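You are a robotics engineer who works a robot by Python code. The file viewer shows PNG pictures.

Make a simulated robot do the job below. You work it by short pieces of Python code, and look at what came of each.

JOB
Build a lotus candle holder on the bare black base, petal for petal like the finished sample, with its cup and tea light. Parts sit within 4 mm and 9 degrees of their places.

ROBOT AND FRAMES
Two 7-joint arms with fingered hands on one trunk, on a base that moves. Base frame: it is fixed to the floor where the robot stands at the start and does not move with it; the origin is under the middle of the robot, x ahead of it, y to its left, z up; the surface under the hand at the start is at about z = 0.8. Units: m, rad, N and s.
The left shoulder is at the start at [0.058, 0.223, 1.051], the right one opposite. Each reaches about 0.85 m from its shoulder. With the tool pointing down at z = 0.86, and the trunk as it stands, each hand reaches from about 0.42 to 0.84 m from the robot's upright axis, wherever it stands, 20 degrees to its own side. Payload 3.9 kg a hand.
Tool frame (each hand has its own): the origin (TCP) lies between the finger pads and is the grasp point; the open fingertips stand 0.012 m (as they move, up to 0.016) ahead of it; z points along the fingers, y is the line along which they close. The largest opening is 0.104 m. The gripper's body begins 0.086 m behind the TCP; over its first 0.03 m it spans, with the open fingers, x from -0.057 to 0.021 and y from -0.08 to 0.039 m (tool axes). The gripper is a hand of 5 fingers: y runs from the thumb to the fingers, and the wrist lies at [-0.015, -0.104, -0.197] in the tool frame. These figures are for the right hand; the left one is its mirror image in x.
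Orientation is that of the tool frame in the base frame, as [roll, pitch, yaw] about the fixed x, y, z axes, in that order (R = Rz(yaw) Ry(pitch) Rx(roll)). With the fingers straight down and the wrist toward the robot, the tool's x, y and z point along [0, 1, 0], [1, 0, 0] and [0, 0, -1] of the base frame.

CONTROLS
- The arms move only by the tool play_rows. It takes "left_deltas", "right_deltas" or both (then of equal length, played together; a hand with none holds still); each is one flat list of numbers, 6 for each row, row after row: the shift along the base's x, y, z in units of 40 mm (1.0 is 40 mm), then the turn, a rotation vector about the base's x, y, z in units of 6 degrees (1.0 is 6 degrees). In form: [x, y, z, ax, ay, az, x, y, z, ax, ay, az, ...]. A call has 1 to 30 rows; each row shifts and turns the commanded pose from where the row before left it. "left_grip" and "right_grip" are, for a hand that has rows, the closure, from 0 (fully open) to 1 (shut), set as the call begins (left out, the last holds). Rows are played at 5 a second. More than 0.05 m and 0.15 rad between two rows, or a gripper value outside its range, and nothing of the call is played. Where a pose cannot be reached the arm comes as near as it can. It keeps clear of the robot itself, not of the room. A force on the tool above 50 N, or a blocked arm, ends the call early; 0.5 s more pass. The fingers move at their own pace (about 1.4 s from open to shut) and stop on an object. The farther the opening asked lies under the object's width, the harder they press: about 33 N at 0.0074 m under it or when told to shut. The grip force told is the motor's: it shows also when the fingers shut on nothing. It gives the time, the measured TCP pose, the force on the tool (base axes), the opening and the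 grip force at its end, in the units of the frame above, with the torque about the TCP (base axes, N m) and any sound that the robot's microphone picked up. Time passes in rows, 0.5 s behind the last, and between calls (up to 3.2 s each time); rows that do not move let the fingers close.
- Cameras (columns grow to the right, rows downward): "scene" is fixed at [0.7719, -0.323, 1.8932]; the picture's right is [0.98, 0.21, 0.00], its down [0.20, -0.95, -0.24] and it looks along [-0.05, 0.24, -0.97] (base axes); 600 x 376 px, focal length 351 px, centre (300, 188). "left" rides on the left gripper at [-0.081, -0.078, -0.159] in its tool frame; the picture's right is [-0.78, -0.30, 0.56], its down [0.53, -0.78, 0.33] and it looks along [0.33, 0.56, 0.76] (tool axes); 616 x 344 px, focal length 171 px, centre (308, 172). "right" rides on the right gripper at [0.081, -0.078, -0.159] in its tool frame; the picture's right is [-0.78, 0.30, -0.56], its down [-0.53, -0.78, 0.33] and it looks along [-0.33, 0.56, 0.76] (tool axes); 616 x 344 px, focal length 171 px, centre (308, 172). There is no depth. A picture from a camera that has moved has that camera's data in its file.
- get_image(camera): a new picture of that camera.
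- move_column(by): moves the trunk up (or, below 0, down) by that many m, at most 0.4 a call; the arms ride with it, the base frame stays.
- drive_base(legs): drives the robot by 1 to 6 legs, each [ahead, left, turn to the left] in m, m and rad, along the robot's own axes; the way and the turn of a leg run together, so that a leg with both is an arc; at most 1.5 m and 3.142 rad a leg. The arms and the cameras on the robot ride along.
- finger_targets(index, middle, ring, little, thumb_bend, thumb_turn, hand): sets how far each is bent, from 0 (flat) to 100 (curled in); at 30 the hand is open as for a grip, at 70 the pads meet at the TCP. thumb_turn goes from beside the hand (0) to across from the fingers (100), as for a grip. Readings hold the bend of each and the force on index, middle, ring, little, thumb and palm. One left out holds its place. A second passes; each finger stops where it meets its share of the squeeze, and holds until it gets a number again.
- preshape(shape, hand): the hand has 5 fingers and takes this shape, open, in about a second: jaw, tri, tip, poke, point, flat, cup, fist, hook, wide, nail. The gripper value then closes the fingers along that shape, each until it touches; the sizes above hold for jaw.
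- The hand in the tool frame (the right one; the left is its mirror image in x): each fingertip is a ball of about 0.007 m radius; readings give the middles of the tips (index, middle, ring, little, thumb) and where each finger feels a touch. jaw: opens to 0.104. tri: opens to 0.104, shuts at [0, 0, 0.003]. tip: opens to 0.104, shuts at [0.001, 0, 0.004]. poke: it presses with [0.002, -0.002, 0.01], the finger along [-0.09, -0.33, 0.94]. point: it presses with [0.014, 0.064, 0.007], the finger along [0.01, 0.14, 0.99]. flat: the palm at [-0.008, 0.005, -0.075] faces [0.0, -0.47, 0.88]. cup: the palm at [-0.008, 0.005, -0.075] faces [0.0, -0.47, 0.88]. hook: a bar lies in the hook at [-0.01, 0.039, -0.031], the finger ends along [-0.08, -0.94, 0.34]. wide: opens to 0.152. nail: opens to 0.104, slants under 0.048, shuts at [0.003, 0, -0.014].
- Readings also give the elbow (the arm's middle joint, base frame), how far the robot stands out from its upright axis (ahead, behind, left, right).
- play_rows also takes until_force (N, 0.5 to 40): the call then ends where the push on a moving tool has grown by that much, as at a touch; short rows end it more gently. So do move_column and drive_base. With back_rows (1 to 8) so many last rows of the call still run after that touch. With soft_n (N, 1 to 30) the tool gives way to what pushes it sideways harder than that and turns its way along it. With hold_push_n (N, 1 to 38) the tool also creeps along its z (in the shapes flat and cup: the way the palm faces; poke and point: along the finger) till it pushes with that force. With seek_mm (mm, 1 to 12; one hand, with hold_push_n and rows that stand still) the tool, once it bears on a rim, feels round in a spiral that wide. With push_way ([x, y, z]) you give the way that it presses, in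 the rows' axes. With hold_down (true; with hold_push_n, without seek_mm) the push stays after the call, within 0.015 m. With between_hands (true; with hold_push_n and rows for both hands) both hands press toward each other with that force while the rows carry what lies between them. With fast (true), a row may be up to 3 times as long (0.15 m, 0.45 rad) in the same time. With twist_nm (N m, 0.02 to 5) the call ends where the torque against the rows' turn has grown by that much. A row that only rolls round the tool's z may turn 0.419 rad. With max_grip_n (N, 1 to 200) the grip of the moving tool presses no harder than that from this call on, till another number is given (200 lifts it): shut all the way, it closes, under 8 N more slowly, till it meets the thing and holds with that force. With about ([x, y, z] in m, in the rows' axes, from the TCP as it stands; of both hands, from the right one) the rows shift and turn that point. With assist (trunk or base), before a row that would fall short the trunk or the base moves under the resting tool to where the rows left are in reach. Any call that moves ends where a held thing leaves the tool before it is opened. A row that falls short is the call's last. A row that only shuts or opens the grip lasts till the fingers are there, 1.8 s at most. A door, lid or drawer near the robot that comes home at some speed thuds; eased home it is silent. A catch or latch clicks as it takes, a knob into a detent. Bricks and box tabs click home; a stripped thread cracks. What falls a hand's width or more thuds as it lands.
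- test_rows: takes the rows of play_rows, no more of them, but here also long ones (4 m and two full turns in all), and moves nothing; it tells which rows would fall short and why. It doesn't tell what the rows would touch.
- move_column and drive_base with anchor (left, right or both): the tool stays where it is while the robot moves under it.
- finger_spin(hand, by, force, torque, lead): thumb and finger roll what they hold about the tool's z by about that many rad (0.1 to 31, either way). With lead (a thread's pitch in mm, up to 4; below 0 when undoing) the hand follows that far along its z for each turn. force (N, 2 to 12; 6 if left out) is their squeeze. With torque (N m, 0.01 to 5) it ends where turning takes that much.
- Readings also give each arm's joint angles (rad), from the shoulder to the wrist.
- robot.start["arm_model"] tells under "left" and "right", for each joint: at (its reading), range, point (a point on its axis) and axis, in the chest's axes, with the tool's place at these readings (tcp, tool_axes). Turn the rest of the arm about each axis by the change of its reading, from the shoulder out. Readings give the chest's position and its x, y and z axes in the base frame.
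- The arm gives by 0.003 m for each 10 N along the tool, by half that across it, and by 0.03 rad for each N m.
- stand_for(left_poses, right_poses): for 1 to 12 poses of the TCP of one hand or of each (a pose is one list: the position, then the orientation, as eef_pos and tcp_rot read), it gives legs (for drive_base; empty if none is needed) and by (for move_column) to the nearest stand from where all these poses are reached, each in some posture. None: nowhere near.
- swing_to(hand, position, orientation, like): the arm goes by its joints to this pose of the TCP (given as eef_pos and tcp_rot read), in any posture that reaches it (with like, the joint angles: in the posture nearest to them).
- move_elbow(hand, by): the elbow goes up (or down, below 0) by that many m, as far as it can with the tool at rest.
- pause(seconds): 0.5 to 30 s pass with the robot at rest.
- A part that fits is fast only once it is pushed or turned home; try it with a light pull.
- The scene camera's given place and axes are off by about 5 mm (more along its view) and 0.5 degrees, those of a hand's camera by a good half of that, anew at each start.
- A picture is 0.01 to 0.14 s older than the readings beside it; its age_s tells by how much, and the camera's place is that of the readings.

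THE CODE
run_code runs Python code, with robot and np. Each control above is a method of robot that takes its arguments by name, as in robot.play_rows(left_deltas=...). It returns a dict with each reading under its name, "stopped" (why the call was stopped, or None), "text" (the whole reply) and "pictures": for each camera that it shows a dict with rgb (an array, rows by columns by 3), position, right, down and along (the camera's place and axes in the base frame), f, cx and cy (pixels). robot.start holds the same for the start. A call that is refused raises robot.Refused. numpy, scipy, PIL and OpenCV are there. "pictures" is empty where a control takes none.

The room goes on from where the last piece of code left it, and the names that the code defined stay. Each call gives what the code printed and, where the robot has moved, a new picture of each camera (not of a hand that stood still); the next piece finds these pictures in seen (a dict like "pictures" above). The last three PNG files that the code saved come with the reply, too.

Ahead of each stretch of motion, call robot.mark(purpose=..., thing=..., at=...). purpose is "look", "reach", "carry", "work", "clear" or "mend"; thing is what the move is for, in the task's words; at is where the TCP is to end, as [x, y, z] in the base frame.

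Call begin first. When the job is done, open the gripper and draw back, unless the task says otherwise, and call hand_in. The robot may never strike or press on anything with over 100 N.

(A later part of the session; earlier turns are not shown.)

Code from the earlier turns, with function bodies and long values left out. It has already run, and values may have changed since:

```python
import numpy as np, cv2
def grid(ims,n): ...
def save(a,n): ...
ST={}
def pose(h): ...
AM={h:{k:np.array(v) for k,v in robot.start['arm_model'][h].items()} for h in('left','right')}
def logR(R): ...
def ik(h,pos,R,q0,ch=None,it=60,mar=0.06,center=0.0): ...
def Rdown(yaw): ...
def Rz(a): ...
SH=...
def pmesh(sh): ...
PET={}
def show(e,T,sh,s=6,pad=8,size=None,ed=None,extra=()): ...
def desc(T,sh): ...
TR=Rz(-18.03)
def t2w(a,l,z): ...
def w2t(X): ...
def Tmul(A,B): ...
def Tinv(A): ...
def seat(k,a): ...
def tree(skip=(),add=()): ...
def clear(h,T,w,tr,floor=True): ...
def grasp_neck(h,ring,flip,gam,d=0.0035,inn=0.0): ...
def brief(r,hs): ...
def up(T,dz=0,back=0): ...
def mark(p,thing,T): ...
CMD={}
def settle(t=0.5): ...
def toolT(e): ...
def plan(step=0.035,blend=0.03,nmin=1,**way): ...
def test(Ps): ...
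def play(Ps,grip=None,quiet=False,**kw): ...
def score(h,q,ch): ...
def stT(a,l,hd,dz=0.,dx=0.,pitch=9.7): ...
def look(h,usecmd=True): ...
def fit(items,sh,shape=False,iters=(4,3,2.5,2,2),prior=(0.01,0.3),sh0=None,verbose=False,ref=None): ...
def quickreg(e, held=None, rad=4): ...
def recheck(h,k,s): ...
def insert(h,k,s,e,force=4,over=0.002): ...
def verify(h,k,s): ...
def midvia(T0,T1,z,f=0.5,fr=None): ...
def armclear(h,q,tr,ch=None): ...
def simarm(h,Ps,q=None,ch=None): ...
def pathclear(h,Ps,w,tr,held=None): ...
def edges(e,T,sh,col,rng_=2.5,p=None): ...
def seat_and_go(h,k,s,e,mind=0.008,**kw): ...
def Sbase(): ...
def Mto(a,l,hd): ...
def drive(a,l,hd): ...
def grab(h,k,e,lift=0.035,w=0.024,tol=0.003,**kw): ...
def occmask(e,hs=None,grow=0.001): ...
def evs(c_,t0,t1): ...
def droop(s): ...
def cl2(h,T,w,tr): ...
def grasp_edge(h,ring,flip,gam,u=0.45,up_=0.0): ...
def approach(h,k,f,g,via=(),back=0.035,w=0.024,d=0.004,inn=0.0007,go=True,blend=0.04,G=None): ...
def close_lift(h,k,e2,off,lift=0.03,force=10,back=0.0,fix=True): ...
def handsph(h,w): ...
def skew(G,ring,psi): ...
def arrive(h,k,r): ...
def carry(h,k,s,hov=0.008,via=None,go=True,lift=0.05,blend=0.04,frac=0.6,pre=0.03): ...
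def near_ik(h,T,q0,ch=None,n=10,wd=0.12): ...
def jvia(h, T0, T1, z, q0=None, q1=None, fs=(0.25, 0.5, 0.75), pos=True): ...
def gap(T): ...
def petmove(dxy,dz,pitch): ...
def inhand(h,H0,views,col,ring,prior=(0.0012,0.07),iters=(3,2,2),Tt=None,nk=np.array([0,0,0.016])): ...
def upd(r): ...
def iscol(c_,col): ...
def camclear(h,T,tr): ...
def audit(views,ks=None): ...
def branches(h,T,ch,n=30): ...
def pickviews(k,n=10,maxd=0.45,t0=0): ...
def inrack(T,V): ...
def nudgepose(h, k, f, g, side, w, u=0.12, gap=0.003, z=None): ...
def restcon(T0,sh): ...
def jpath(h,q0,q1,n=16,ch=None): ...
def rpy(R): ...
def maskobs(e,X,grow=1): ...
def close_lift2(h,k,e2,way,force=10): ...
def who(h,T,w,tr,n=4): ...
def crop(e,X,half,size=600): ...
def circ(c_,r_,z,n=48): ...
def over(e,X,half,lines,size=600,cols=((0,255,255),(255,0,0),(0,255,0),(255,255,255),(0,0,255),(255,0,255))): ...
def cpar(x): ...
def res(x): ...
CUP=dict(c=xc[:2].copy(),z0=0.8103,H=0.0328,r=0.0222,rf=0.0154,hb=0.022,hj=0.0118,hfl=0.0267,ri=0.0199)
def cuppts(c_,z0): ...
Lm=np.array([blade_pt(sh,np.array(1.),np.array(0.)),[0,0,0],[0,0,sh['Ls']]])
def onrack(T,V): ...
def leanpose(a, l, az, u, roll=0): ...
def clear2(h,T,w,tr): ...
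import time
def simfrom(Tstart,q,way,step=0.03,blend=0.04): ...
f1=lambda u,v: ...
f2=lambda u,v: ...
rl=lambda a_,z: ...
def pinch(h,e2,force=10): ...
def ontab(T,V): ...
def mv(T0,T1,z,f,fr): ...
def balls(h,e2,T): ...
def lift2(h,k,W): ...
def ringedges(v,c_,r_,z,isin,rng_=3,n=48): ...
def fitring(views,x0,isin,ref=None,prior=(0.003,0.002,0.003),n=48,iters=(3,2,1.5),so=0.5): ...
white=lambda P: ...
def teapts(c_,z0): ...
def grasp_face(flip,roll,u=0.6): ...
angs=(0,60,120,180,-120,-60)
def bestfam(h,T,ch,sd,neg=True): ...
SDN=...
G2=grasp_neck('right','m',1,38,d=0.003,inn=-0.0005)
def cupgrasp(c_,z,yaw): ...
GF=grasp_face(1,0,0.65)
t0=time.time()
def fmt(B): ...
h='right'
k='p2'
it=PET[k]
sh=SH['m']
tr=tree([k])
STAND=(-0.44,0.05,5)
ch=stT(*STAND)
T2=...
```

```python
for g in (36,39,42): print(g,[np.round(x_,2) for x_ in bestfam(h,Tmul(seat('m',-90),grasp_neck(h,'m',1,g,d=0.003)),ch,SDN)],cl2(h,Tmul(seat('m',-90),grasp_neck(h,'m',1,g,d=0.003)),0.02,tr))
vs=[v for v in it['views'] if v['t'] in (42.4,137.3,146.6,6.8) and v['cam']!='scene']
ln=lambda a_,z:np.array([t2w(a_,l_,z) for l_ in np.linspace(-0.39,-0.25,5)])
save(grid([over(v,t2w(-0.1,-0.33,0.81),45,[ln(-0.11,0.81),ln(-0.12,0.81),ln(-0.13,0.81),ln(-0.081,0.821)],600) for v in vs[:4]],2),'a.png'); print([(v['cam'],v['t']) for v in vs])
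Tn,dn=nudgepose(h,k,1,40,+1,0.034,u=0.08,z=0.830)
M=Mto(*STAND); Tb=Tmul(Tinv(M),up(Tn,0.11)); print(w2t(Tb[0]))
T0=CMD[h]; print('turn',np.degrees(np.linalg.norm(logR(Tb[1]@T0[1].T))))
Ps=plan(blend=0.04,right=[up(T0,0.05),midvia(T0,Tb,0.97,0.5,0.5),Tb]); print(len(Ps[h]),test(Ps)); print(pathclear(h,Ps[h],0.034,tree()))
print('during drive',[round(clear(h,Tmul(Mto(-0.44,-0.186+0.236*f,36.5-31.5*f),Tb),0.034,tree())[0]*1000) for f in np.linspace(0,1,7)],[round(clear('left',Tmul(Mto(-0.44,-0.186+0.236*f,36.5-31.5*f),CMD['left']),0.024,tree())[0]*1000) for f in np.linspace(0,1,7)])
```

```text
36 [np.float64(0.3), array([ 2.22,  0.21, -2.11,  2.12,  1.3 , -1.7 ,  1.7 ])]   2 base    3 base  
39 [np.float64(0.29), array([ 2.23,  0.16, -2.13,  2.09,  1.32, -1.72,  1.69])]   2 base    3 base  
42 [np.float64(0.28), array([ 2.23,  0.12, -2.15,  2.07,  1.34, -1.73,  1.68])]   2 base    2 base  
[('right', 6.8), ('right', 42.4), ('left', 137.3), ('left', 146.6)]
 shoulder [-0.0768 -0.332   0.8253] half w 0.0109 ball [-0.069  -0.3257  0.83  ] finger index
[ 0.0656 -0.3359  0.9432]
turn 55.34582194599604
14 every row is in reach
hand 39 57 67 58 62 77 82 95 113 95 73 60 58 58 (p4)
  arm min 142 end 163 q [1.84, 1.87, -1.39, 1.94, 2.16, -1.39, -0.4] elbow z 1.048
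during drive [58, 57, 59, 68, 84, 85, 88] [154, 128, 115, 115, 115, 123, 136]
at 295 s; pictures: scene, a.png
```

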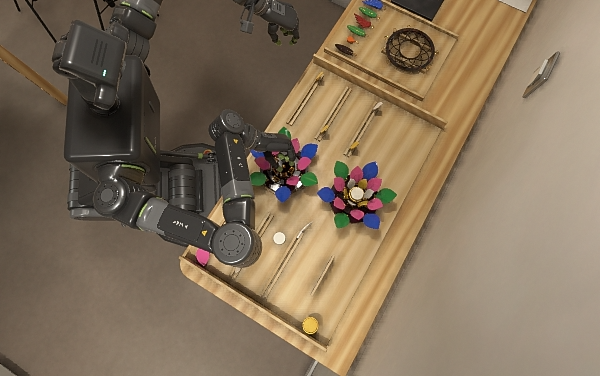

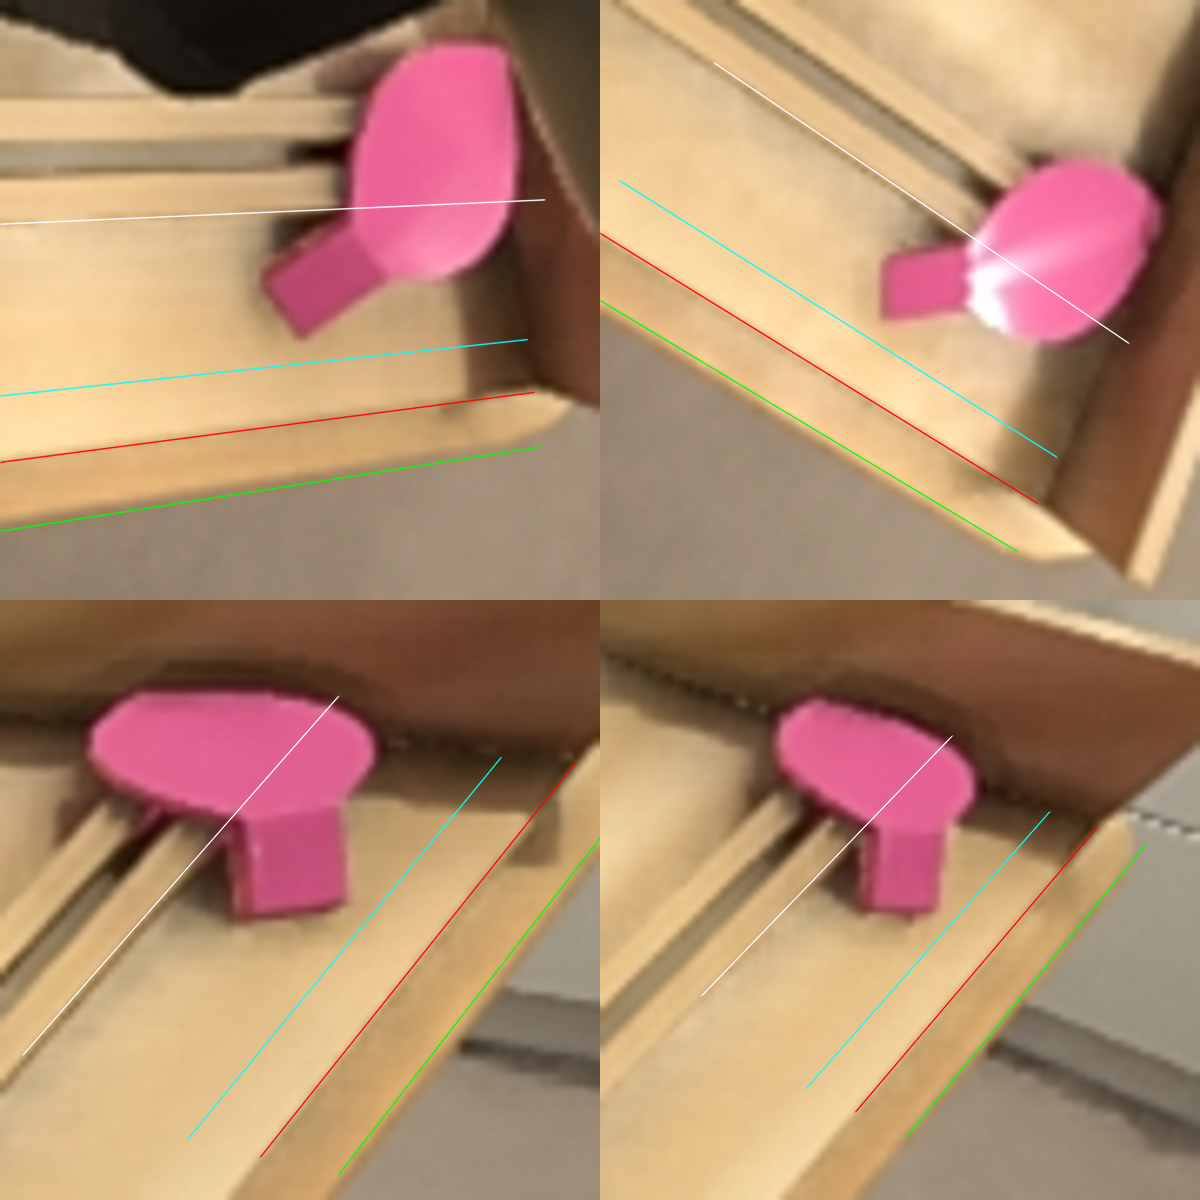

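```python
it['G']=grasp_neck(h,'m',1,40,d=0.0035,inn=-0.0003); it['nk']=it['G'][0]+0.003*it['G'][1][:,2]
mark('reach','pink petal',Tn); r=play(Ps,grip={h:0.034})
r=drive(*STAND); brief(r,[h]); print(np.round(w2t(CMD[h][0]),3),np.round(w2t(Tn[0]),3))
e=look(h); quickreg(e); it['views']=list(it['views'])+[e]; el=look('left'); eDr=e
fit([it],sh,iters=(3,2,2)); print(desc(it['T'],sh),it['n']); save(show(e,it['T'],sh,size=600,pad=14),'a.png')
```

```text
right t 298.7 stop: None pos [0.6012, -0.344, 0.9434] F [0.0, 0.6, 0.0] w 0.0351 gf 0.0 ff [0.1, 0.0, 0.1, 0.1, 0.0, 0.0] q [1.899, 1.864, -1.41, 1.951, 2.152, -1.408, -0.368]
    right joints allow a turn about the tool's z of: [1.571, -1.396]
   err mm [ 0.6 -0.1  0.2] deg [ 0.08 -0.07 -0.25]
drive: None t 300.8 [-0.441  0.051  0.   ] 5.0
right t 300.8 stop: None pos [0.4518, -0.3047, 0.9435] F [0.8, 0.3, -0.4] w 0.0351 gf 0.0 ff [0.0, 0.0, 0.1, 0.0, 0.0, 0.0] q [1.897, 1.866, -1.412, 1.95, 2.152, -1.408, -0.368]
[-0.088 -0.343  0.943] [-0.087 -0.342  0.833]
bend [ 0.4545 -0.2957  0.8245] dir -68.7 beta 56.2 roll -1.1 zmin 0.8118 stem 0.8118 tip 0.8211 [58, 68, 0, 37, 0, 51, 22, 64, 53, 65, 65, 17, 68, 49, 46]
at 301 s; pictures: scene, right, left, a.png
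```

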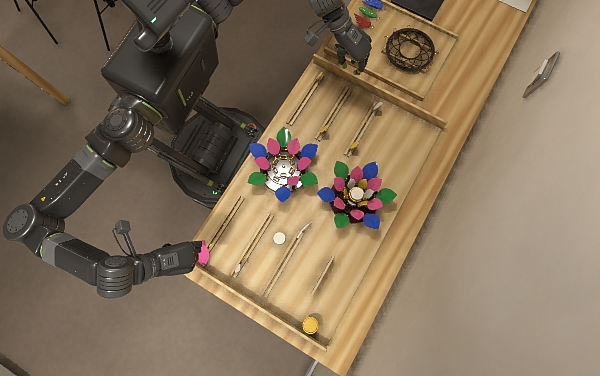

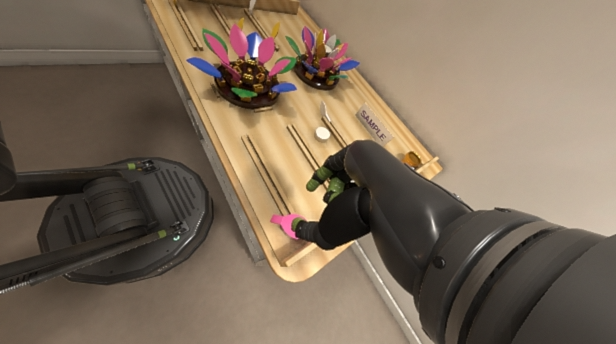

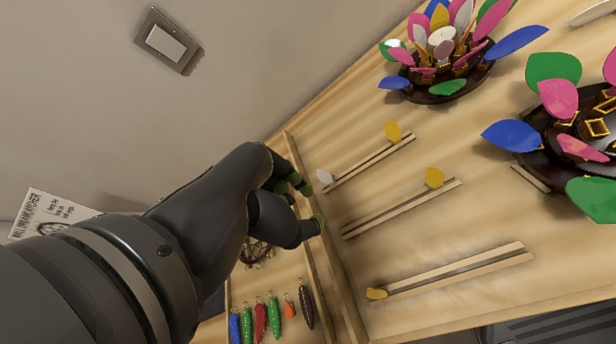

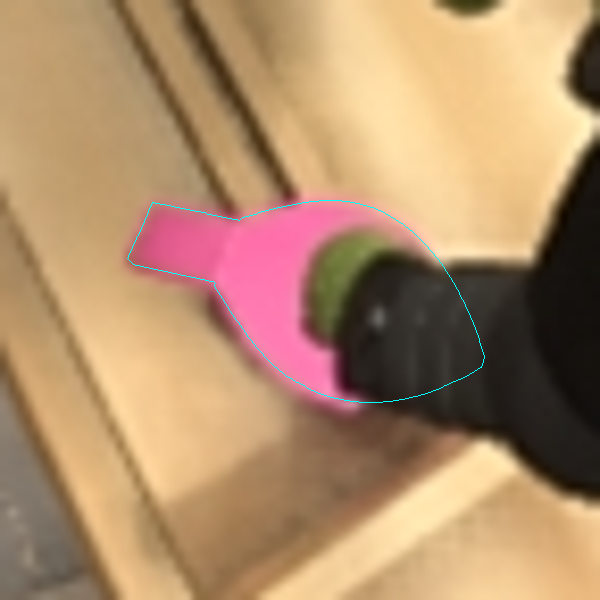

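```python
Tn,dn=nudgepose(h,k,1,40,+1,0.034,u=0.08,z=0.8305)
tipi=np.array(ST['right_fingertips'][0]); print(tipi); Tn=(Tn[0]-Tn[1]@(tipi-[0,0.024,0.003]),Tn[1])
dn=TR@np.array([-0.96,-0.28,0]); Te=(Tn[0]+dn*0.0155,Tn[1]); CMD[h]=toolT(e)
print(cl2(h,Tn,0.034,tr),cl2(h,Te,0.034,tr))
r=play(plan(step=0.03,right=[up(Tn,0.018)]),quiet=True)
mark('work','pink petal',Te)
Ps=plan(step=0.009,blend=0.003,right=[Tn,Te]); r=play(Ps,until_force=4)
e=look(h,not r['stopped']); es=look('scene'); Told=it['T']; print(ST.get('right_touch'))
save(np.hstack([show(e,Told,sh,size=600,pad=16),show(es,Told,sh,size=600,pad=16)]),'a.png')
```

```text
shoulder [-0.0767 -0.3321  0.8251] half w 0.0109 ball [-0.069  -0.3257  0.8305] finger index
[-0.0001  0.024   0.0039]
  2 racks  11 walls    3 racks   9 walls 
right t 304.2 stop: None pos [0.4397, -0.3014, 0.8353] F [0.7, 0.2, 0.4] w 0.035 gf 0.1 ff [0.1, 0.0, 0.0, 0.0, 0.0, 0.0] q [1.794, 1.948, -1.684, 2.011, 2.1, -1.127, -0.579]
    right joints allow a turn about the tool's z of: [2.269, -2.793]
   err mm [1.4 0.3 0.6] deg [ 0.02  0.1  -0.19]
None
at 304 s; pictures: scene, right, a.png
```

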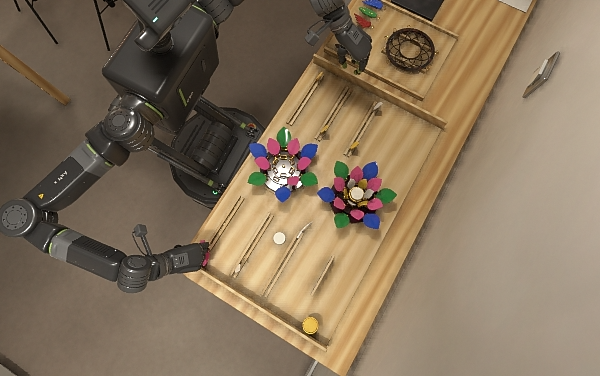

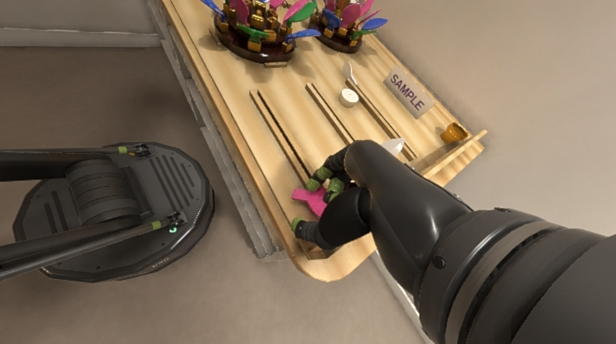

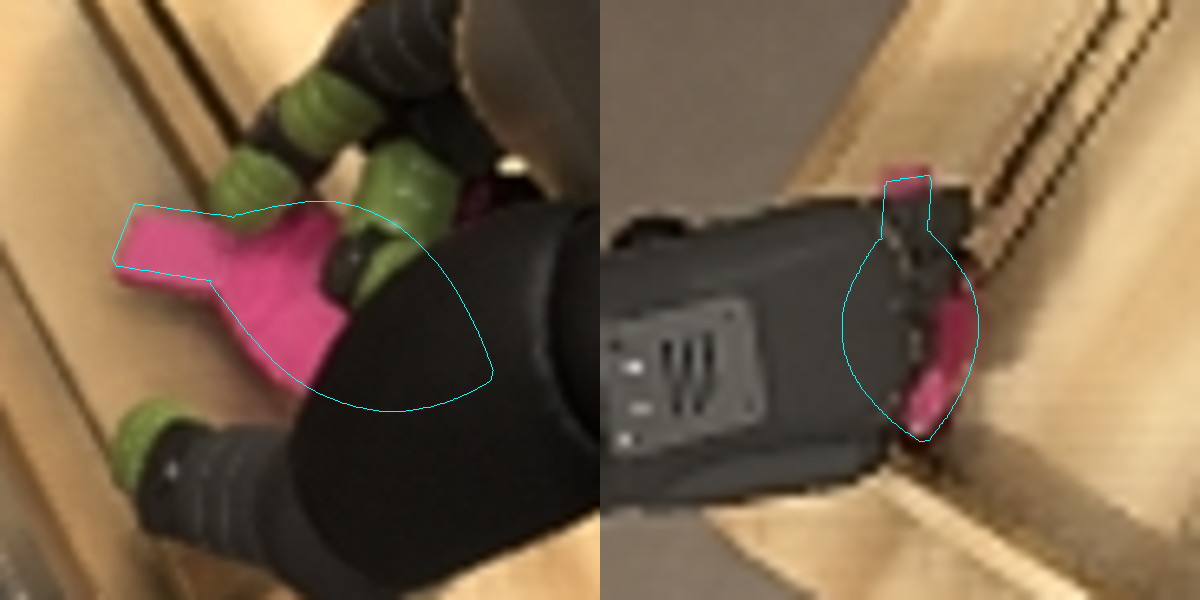

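```python
it['views']=[e,es]; it['con']=restcon(Told,sh); fit([it],sh,iters=(4,3,2),ref=e,prior=(0.004,0.1)); print(desc(it['T'],sh),it['n'],np.round(it['sd']*1000,1))
Tt=toolT(e); tipi=np.array(ST['right_fingertips'][0]); Bi=Tt[0]+Tt[1]@tipi; print('index ball',np.round(w2t(Bi),4)); balls(h,e,it['T'])
for z_ in (0.0,0.010,0.015,0.0207): print(z_,'+y top edge',np.round(w2t(it['T'][0]+it['T'][1]@[-0.0014,0.0064,z_]),4),'-y',np.round(w2t(it['T'][0]+it['T'][1]@[-0.0014,-0.0064,z_]),4))
ln=lambda a_,z:np.array([t2w(a_,l_,z) for l_ in np.linspace(-0.366,-0.25,5)])
save(np.hstack([show(e,it['T'],sh,size=600,pad=16,extra=[ln(-0.081,0.821),ln(-0.12,0.81)]),show(es,it['T'],sh,size=600,pad=16)]),'a.png')
```

```text
bend [ 0.4533 -0.2977  0.8245] dir -69.2 beta 55.7 roll 2.4 zmin 0.8114 stem 0.8114 tip 0.8216 [25, 14] [ 0.4  0.4  0.8 25.7 34.7 20.3]
index ball [-0.0835 -0.3299  0.8309]
 ball centres in petal [[-6.5, 9.2, 21.9], [-9.0, -40.0, 24.8]]
0.0 +y top edge [-0.0947 -0.3194  0.8143] -y [-0.1046 -0.3274  0.8137]
0.01 +y top edge [-0.0897 -0.326   0.8199] -y [-0.0996 -0.334   0.8194]
0.015 +y top edge [-0.0872 -0.3293  0.8227] -y [-0.0971 -0.3373  0.8222]
0.0207 +y top edge [-0.0843 -0.333   0.8259] -y [-0.0943 -0.341   0.8254]
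at 304 s; pictures: a.png
```

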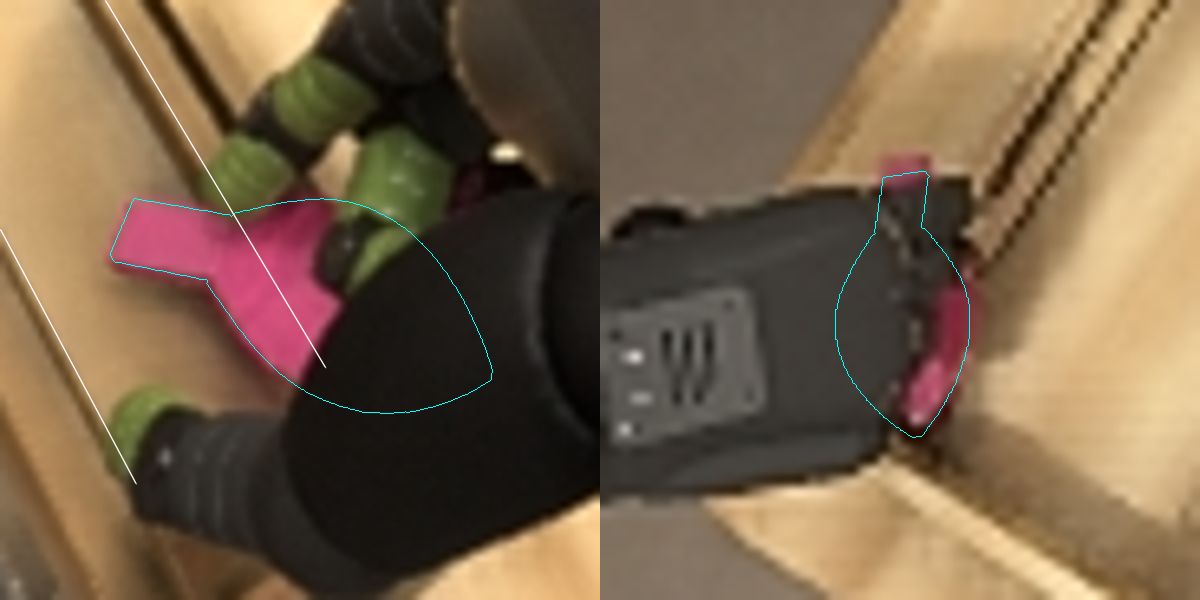

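```python
R_=Rz(3)@Tt[1]; tipn=np.array([0,0.016,0.0042])
at=lambda a_,l_,z:(t2w(a_,l_,z)-R_@tipn,R_)
A0,A1,A2=at(-0.0893,-0.3125,0.837),at(-0.0893,-0.3125,0.8212),at(-0.0900,-0.3285,0.8212)
print([cl2(h,T,0.018,tree()) for T in(A0,A1)],cl2(h,A2,0.018,tr))
CMD[h]=Tt; Ps=plan(step=0.009,blend=0.003,right=[up(Tt,0.005),A0]); print([round(clear(h,T,0.035,tree())[0]*1000,1) for T in Ps[h]])
mark('work','pink petal',A2); r=play(Ps,quiet=True)
r=play(plan(step=0.007,blend=0.002,right=[A1,A2]),grip={h:0.018},until_force=4)
e=look(h,not r['stopped']); es=look('scene'); Told2=it['T']; print(ST.get('right_touch'),np.array(ST['right_fingertips'])[[0,4]])
print('index ball',np.round(w2t(toolT(e)[0]+toolT(e)[1]@ST['right_fingertips'][0]),4))
save(np.hstack([show(e,Told2,sh,size=600,pad=16,extra=[ln(-0.081,0.821),ln(-0.12,0.81)]),show(es,Told2,sh,size=600,pad=16)]),'a.png')
```

```text
[' 11 racks  24 p2    ', '  1 racks   8 racks ']   1 racks   8 walls 
[np.float64(0.2), np.float64(4.2), np.float64(7.8), np.float64(8.2), np.float64(8.4), np.float64(8.5)]
right t 307.5 stop: None pos [0.4418, -0.295, 0.825] F [0.4, 0.2, -0.1] w 0.0171 gf 0.1 ff [0.2, 0.0, 0.0, 0.1, 0.2, 0.0] q [1.768, 1.922, -1.698, 2.007, 2.11, -1.112, -0.637]
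    right joints allow a turn about the tool's z of: [2.269, -2.793]
   err mm [ 0.9  1.3 -0.6] deg [-0.27  0.01  0.27]
None [[-0.0006  0.0157  0.0042]
 [-0.0004 -0.0171  0.003 ]]
index ball [-0.0899 -0.3281  0.8208]
at 308 s; pictures: scene, right, a.png
```

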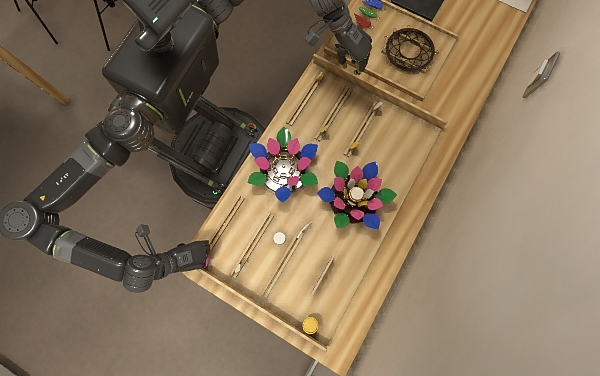

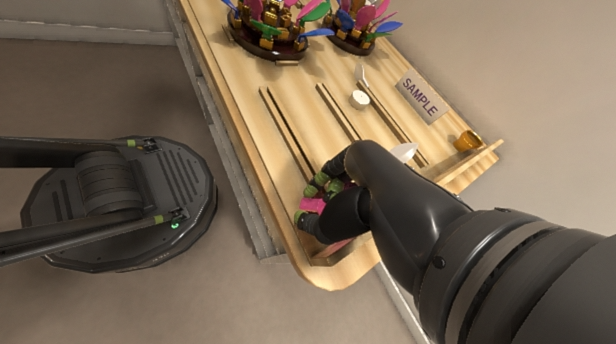

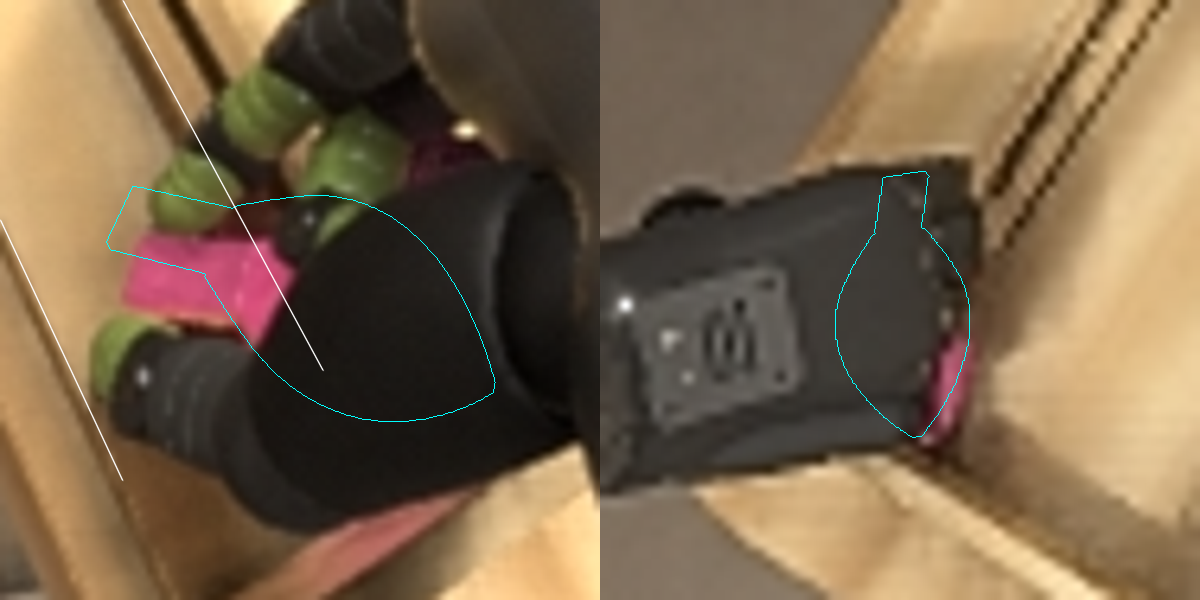

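```python
def lie2(T,V):
    X=w2t(T[0]+V@T[1].T); m=(X[:,0]>-0.081)&(X[:,0]<-0.06)&(X[:,1]>-0.367)
    return np.array([(X[150:154,2].min()-0.8112)/0.0005,(X[m,2].min()-0.8218)/0.0008,T[1][2,1]/0.05])
c0=Told2[0]+Told2[1]@[0,0,0.01]; it['T']=(c0+TR@[-0.003,-0.011,0]-Rz(8)@Told2[1]@[0,0,0.01],Rz(8)@Told2[1]); it['views']=[e,es]; it['con']=lie2
e['occ']=occmask(e,grow=-0.001)
fit([it],sh,iters=(5,4,3,2),ref=e,prior=(0.006,0.15)); print(desc(it['T'],sh),it['n'],np.round(it['sd']*1000,1)); balls(h,e,it['T'])
print('neck',np.round(w2t(it['T'][0]+it['T'][1]@[0,0,0.017]),4),'stem end',np.round(w2t(it['T'][0]),4),'tip',np.round(w2t(it['T'][0]+it['T'][1]@Lm[0]),4))
X=Tmul(Tinv(it['T']),toolT(e)); print(np.round(np.degrees(logR(X[1]@it['G'][1].T)),1),np.round((X[0]-it['G'][0])*1000,1))
for d_ in (0.0035,0.005,0.0065): print(d_,cl2(h,Tmul(it['T'],grasp_neck(h,'m',1,40,d=d_,inn=-0.0003)),0.018,tr),cl2(h,Tmul(it['T'],grasp_neck(h,'m',1,40,d=d_,inn=-0.0003)),0.0127,tr))
save(np.hstack([show(e,it['T'],sh,size=700,pad=6,ed=edges(e,it['T'],sh,'pink'),extra=[ln(-0.081,0.821),ln(-0.12,0.81)]),show(es,it['T'],sh,size=700,pad=16)]),'a.png')
```

```text
bend [ 0.4522 -0.3052  0.8232] dir -58.7 beta 58.4 roll -1.9 zmin 0.8110 stem 0.8110 tip 0.8175 [10, 0] [ 1.2  0.7  1.5 44.4 43.4 50.2]
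 ball centres in petal [[-5.1, 11.3, 8.6], [-7.8, -21.3, 5.8]]
neck [-0.0899 -0.3431  0.8213] stem end [-0.101  -0.3339  0.8124] tip [-0.0428 -0.3837  0.8181]
[ 6.2 -2.1 -3.1] [-7.6 -4.4 -9.9]
0.0035  -7 racks   6 racks   -7 racks   6 racks 
0.005  -6 racks   6 racks   -6 racks   6 racks 
0.0065  -7 racks   5 racks   -6 racks   5 racks
at 308 s; pictures: a.png
```

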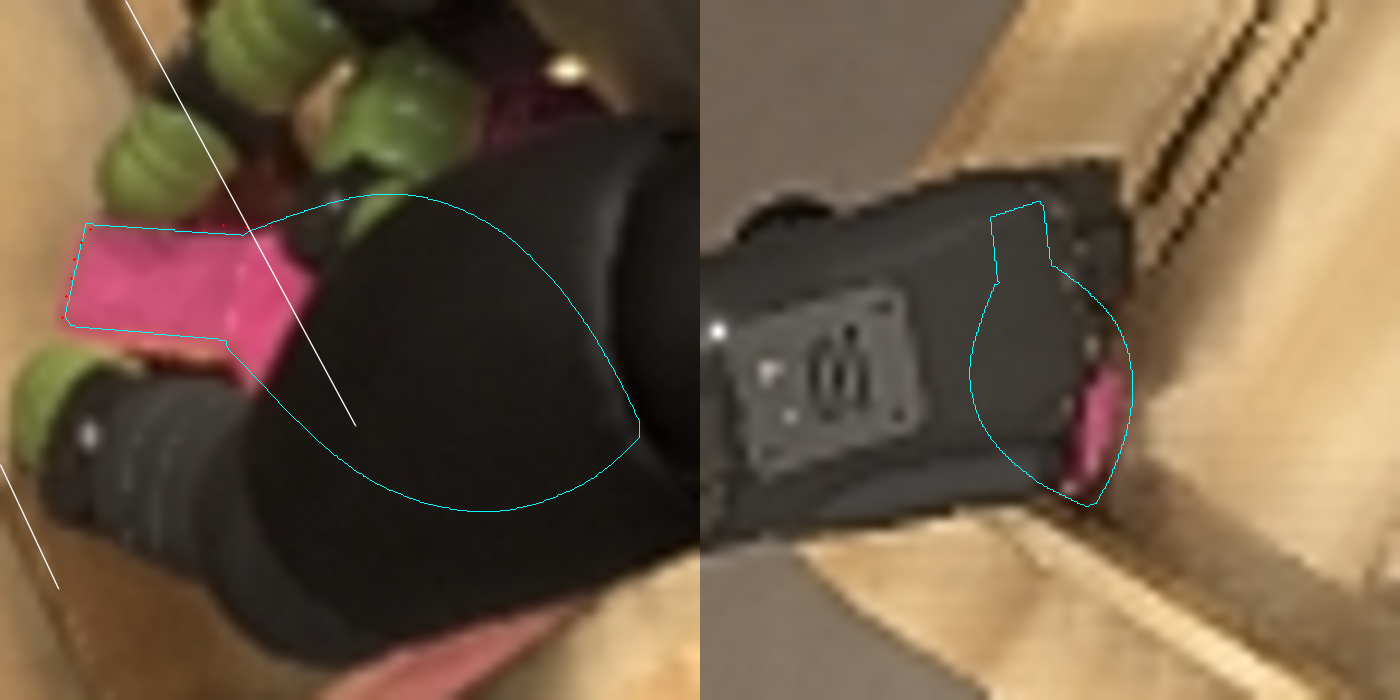

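```python
Tt=toolT(e); CMD[h]=Tt; B1=up(Tt,-0.0012); B2=(B1[0]+TR@np.array([-0.966,-0.26,0])*0.009,Tt[1])
mark('work','pink petal',B2); r=play({h:[(B1[0]*0.8+B2[0]*0.2,Tt[1]),(B1[0]*0.4+B2[0]*0.6,Tt[1]),B2]},until_force=4)
e=look(h,not r['stopped']); es=look('scene'); Told3=it['T']; print(ST.get('right_touch'))
print('index ball',np.round(w2t(toolT(e)[0]+toolT(e)[1]@ST['right_fingertips'][0]),4))
save(np.hstack([show(e,Told3,sh,size=700,pad=10,extra=[ln(-0.081,0.821),ln(-0.12,0.81)]),show(es,Told3,sh,size=700,pad=16)]),'a.png')
```

```text
right t 308.5 stop: None pos [0.4332, -0.2946, 0.8236] F [-0.7, 0.9, 0.1] w 0.0178 gf 0.2 ff [0.0, 0.1, 0.0, 0.0, 0.1, 0.0] q [1.765, 1.948, -1.7, 2.021, 2.112, -1.115, -0.651]
    right joints allow a turn about the tool's z of: [2.269, -2.793]
   err mm [ 1.1  0.2 -0.6] deg [-0.05 -0.09 -0.08]
None
index ball [-0.0984 -0.3303  0.8193]
at 309 s; pictures: scene, right, a.png
```

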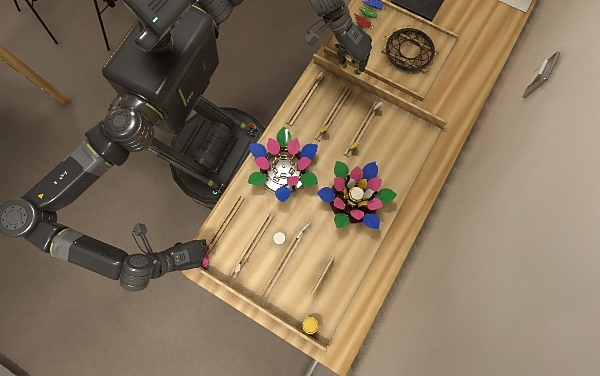

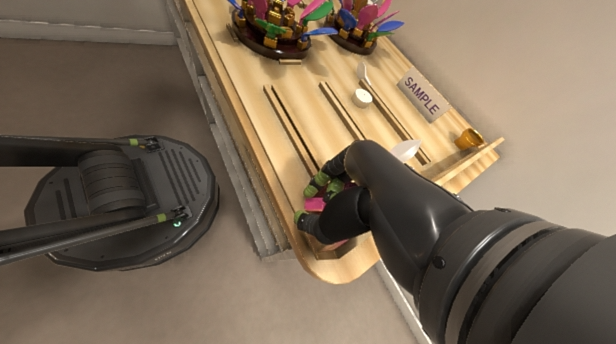

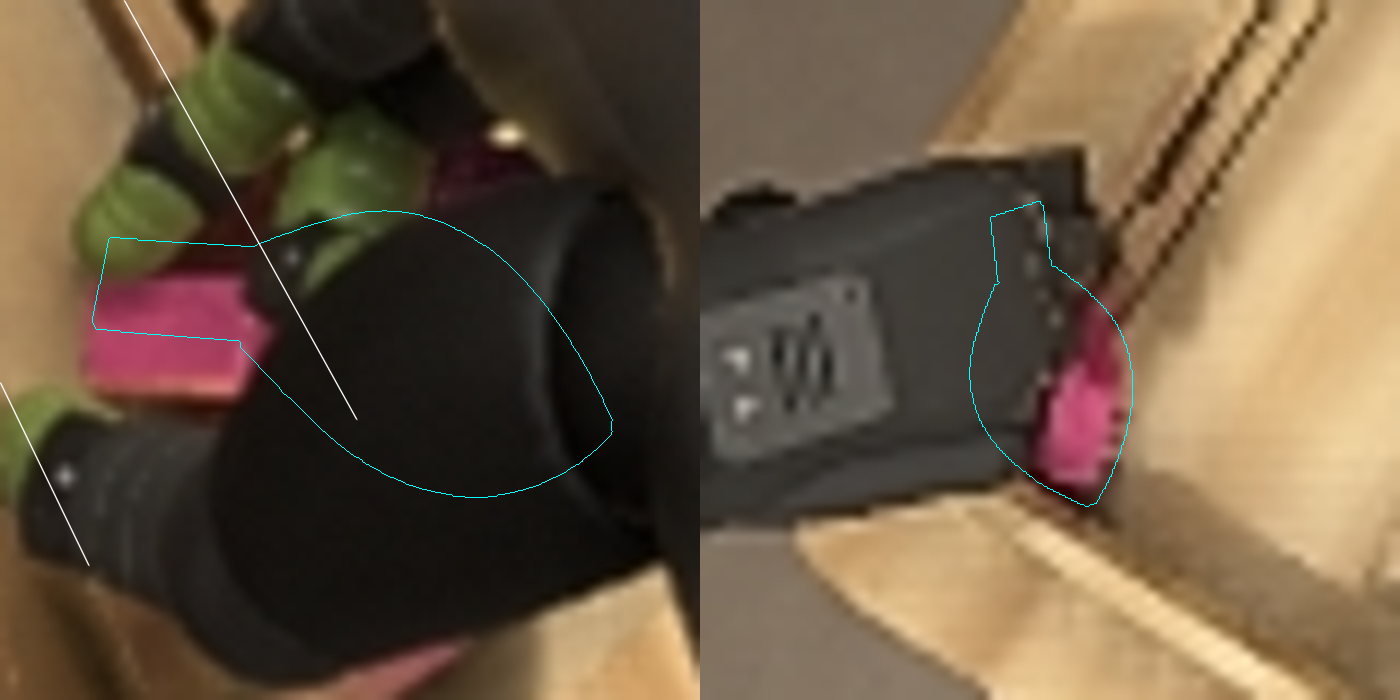

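```python
it['T']=(Told3[0]-Told3[1][:,1]*0.0068,Told3[1]); it['views']=[e,es]; e['occ']=occmask(e,grow=-0.0015)
def lie3(T,V):
    X=w2t(T[0]+V@T[1].T); m=(X[:,0]>-0.081)&(X[:,0]<-0.06)&(X[:,1]>-0.367); zr=X[m,2].min() if m.any() else 0.8218
    return np.array([(X[150:154,2].min()-0.8112)/0.0005,(zr-0.8218)/0.001,T[1][2,1]/0.05,min(0,X[:,1].min()+0.392)/0.0005])
it['con']=lie3
fit([it],sh,iters=(4,3,2),ref=e,prior=(0.004,0.12)); print(desc(it['T'],sh),it['n'],np.round(it['sd']*1000,1)); balls(h,e,it['T'])
print('neck',np.round(w2t(it['T'][0]+it['T'][1]@[0,0,0.017]),4),'stem end',np.round(w2t(it['T'][0]),4),'tip',np.round(w2t(it['T'][0]+it['T'][1]@Lm[0]),4))
for d_ in (0.0035,0.005,0.0065): print(d_,cl2(h,Tmul(it['T'],grasp_neck(h,'m',1,40,d=d_,inn=-0.0003)),0.018,tr),cl2(h,Tmul(it['T'],grasp_neck(h,'m',1,40,d=d_,inn=-0.0003)),0.0127,tr))
V=it['T'][0]+pmesh(sh)[0]@it['T'][1].T
a1=over(e,it['T'][0]+it['T'][1]@[0,0,0.012],17,[V[[150,151,152,153,150]],V[[150,182]],V[[151,183]],V[[153,185]],V[[182,183]]],700)
save(np.hstack([a1,show(es,it['T'],sh,size=700,pad=8,ed=edges(es,it['T'],sh,'pink'))]),'a.png')
```

```text
bend [ 0.4485 -0.3075  0.823 ] dir -54.3 beta 59.4 roll -1.7 zmin 0.8111 stem 0.8111 tip 0.8163 [8, 7] [ 0.7  0.9  1.4 41.6 41.3 34.9]
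 ball centres in petal [[-5.8, 9.8, 4.1], [-9.8, -22.4, -0.8]]
neck [-0.0929 -0.3465  0.8211] stem end [-0.1048 -0.3381  0.8125] tip [-0.0429 -0.3834  0.817 ]
0.0035  -5 racks   6 racks   -4 racks   6 racks 
0.005  -4 racks   5 racks   -3 racks   6 racks 
0.0065  -3 racks   5 racks   -2 racks   5 racks
at 309 s; pictures: a.png
```

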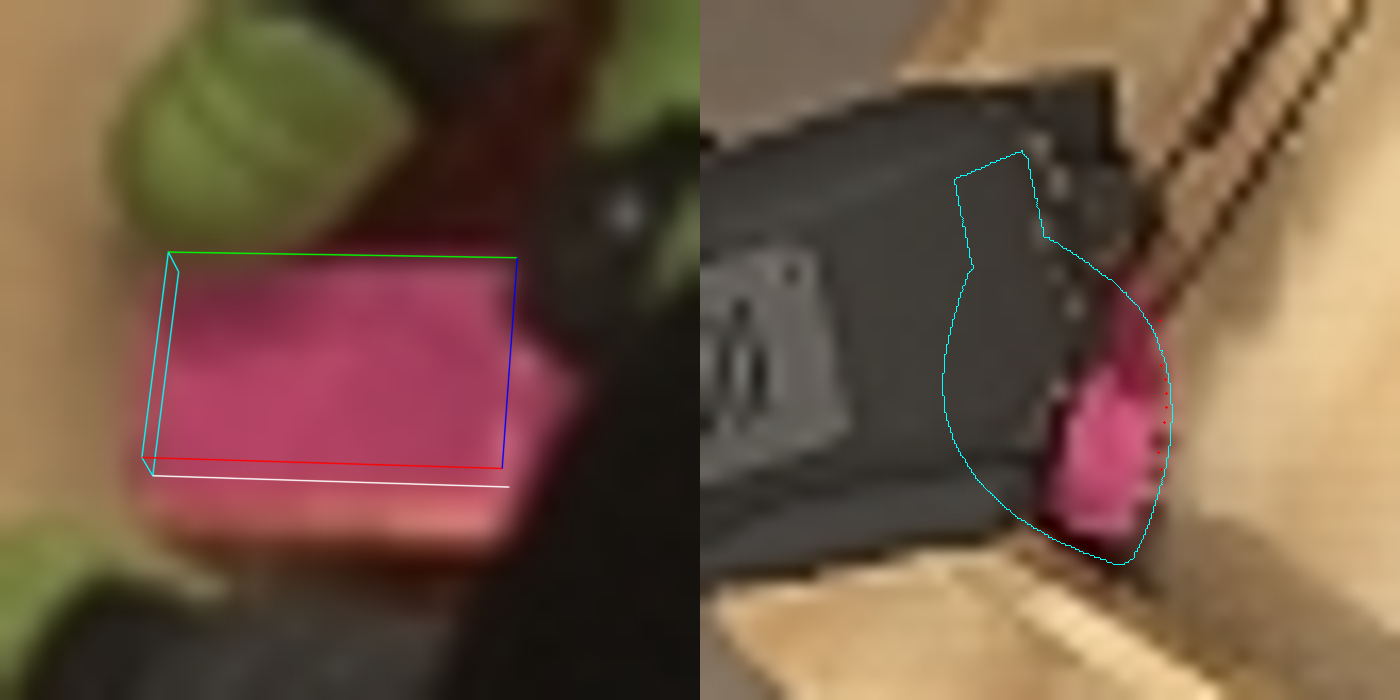

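```python
it['T']=(it['T'][0]-it['T'][1][:,1]*0.001-it['T'][1][:,2]*0.0003,it['T'][1])
G=grasp_neck(h,'m',1,40,d=0.0102,inn=0.0006); G=(G[0]+[0,-0.002,0],G[1]); Tq=Tmul(it['T'],G)
print(cl2(h,Tq,0.022,tr),'ball z',(Tq[0]+Tq[1]@[0,0.018,0.004])[2],(Tq[0]+Tq[1]@[0,-0.018,0.003])[2],np.round(w2t(Tq[0]+Tq[1]@[0,0.018,0.004]),4))
Tt=toolT(e); CMD[h]=Tt; mark('reach','pink petal',Tq)
r=play({h:[midvia(Tt,Tq,Tq[0][2]+0.001,0.5),Tq]},grip={h:0.022},until_force=4)
e=look(h,not r['stopped']); es=look('scene'); print(ST.get('right_touch')); it['views']=[e,es]; e['occ']=occmask(e,grow=-0.0015)
shw=dict(sh); shw['ws']=0.0141
fit([it],shw,iters=(3,2),ref=e,prior=(0.003,0.08)); print(desc(it['T'],sh),it['n'],np.round(it['sd']*1000,1)); balls(h,e,it['T'])
V=it['T'][0]+pmesh(shw)[0]@it['T'][1].T
a1=over(e,it['T'][0]+it['T'][1]@[0,0,0.012],20,[V[[150,151,152,153,150]],V[[150,182]],V[[151,183]],V[[153,185]],V[[182,183]]],700)
save(np.hstack([a1,show(es,it['T'],sh,size=700,pad=8,ed=edges(es,it['T'],sh,'pink'))]),'a.png')
```

```text
-2 racks   4 racks  ball z 0.8168072509568776 0.8188316920133003 [-0.0893 -0.3307  0.8168]
right t 309.6 stop: None pos [0.441, -0.3008, 0.8228] F [-1.8, 0.2, 0.3] w 0.0217 gf 0.0 ff [1.3, 0.0, 0.1, 0.0, 0.0, 0.0] q [1.765, 1.815, -1.717, 1.866, 2.215, -1.26, -0.834]
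    right joints allow a turn about the tool's z of: [2.443, -2.443]
   err mm [-0.2  1.7  1.7] deg [ 0.24 -0.24  0.06]
[[-0.0048, 0.0245, 0.001], None, None, None, None]
bend [ 0.4481 -0.3069  0.823 ] dir -50.8 beta 59.0 roll -1.0 zmin 0.8110 stem 0.8110 tip 0.8167 [18, 0] [ 0.8  0.5  1.3 37.1 37.7 26.3]
 ball centres in petal [[-1.2, 14.9, 9.6], [-2.6, -22.3, 9.9]]
at 310 s; pictures: scene, right, a.png
```

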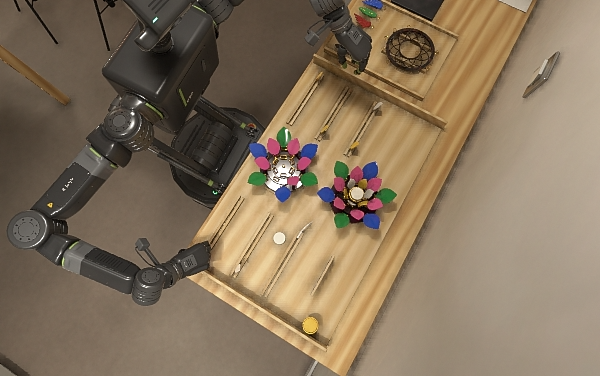

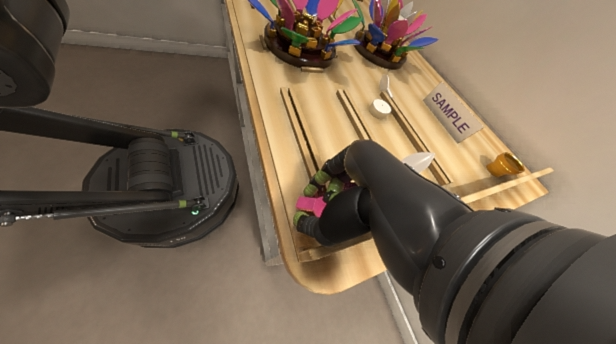

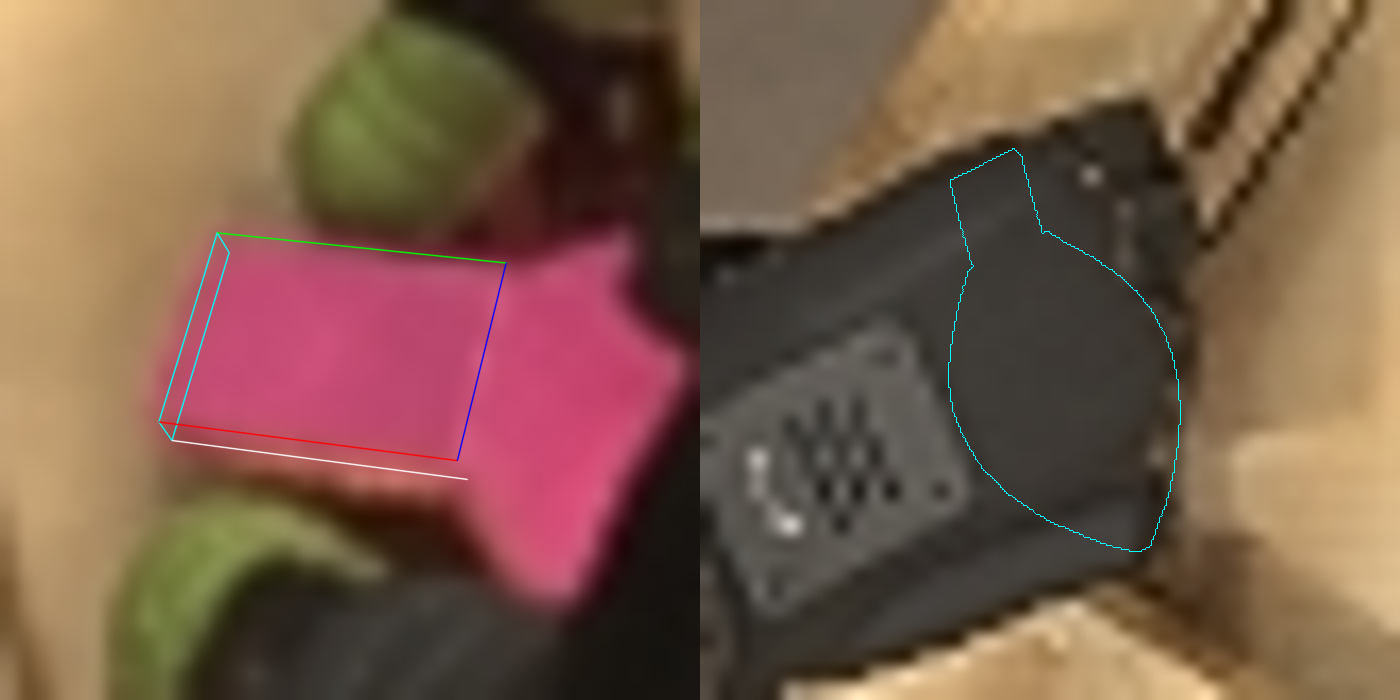

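```python
Tt=toolT(e); CMD[h]=Tt; T1=(Tt[0]+TR@[-0.0005,0.0005,-0.0003],Tt[1])
r=play({h:[T1]},grip={h:0.0},max_grip_n=5,quiet=True); r=settle(0.6) if r[h+'_grasp_force']<2.5 else r
print(' closed w',r[h+'_width'],'gf',r[h+'_grasp_force'],r[h+'_finger forces'],r[h+'_force'],'touch',r.get(h+'_touch'))
if r[h+'_width']>0.005:
    T2=(T1[0]+TR@[-0.0042,0.0062,0.0002],T1[1]); mark('work','pink petal',T2)
    r=play({h:[midvia(T1,T2,T1[0][2],0.5),T2]},until_force=5); print(r.get('right_touch'))
    e=look(h); es=look('scene'); e['occ']=occmask(e,grow=-0.0015)
    H0=Tmul(Tinv(Tt),(it['T'][0]-it['T'][1][:,1]*0.0033,it['T'][1])); it['T']=Tmul(toolT(e),H0); it['views']=[e,es]
    fit([it],shw,iters=(3,2),ref=e,prior=(0.003,0.08)); print(desc(it['T'],sh),it['n'],np.round(it['sd']*1000,1)); balls(h,e,it['T'])
    print('neck',np.round(w2t(it['T'][0]+it['T'][1]@[0,0,0.017]),4),'stem end',np.round(w2t(it['T'][0]),4),'tip',np.round(w2t(it['T'][0]+it['T'][1]@Lm[0]),4))
    for d_ in (0.0035,0.005,0.0065): print(d_,cl2(h,Tmul(it['T'],grasp_neck(h,'m',1,40,d=d_,inn=-0.0003)),0.019,tr),cl2(h,Tmul(it['T'],grasp_neck(h,'m',1,40,d=d_,inn=-0.0003)),0.014,tr))
    V=it['T'][0]+pmesh(shw)[0]@it['T'][1].T
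    save(over(e,it['T'][0]+it['T'][1]@[0,0,0.012],26,[V[[150,151,152,153,150]],V[[150,182]],V[[151,183]],V[[153,185]],V[[182,183]],ln(-0.081,0.821),ln(-0.12,0.81)],700),'a.png')
```

```text
closed w 0.0128 gf 3.0 [3.2, 0.0, 0.0, 0.0, 2.6, 0.1] [-0.4, 0.0, 0.9] touch [[-0.0005, 0.0087, 0.0051], None, None, None, [0.0008, -0.0076, 0.0023]]
right t 311.6 stop: None pos [0.4396, -0.2937, 0.8213] F [-0.4, -0.2, 0.4] w 0.0136 gf 2.6 ff [2.9, 0.1, 0.1, 0.0, 2.5, 0.0] q [1.759, 1.826, -1.716, 1.895, 2.208, -1.243, -0.82]
    right joints allow a turn about the tool's z of: [3.316, -2.443]
   err mm [ 1.6 -0.1 -0.8] deg [-0.11 -0.04 -0.1 ]
[[0.0, 0.0068, 0.0056], None, None, None, [0.0006, -0.0067, 0.0036]]
bend [ 0.4439 -0.3001  0.8233] dir -47.2 beta 58.5 roll -1.4 zmin 0.8111 stem 0.8111 tip 0.8175 [10, 0] [ 0.6  0.5  0.6 27.4 35.7 32.2]
 ball centres in petal [[-0.4, 12.5, 9.9], [-2.5, -13.4, 10.3]]
neck [-0.0997 -0.3413  0.8213] stem end [-0.1124 -0.3344  0.8125] tip [-0.0454 -0.3717  0.8181]
0.0035   2 racks   7 racks    3 racks   7 racks 
0.005   3 racks   7 racks    3 racks   7 racks 
0.0065   3 racks   6 racks    4 racks   7 racks
at 312 s; pictures: scene, right, a.png
```

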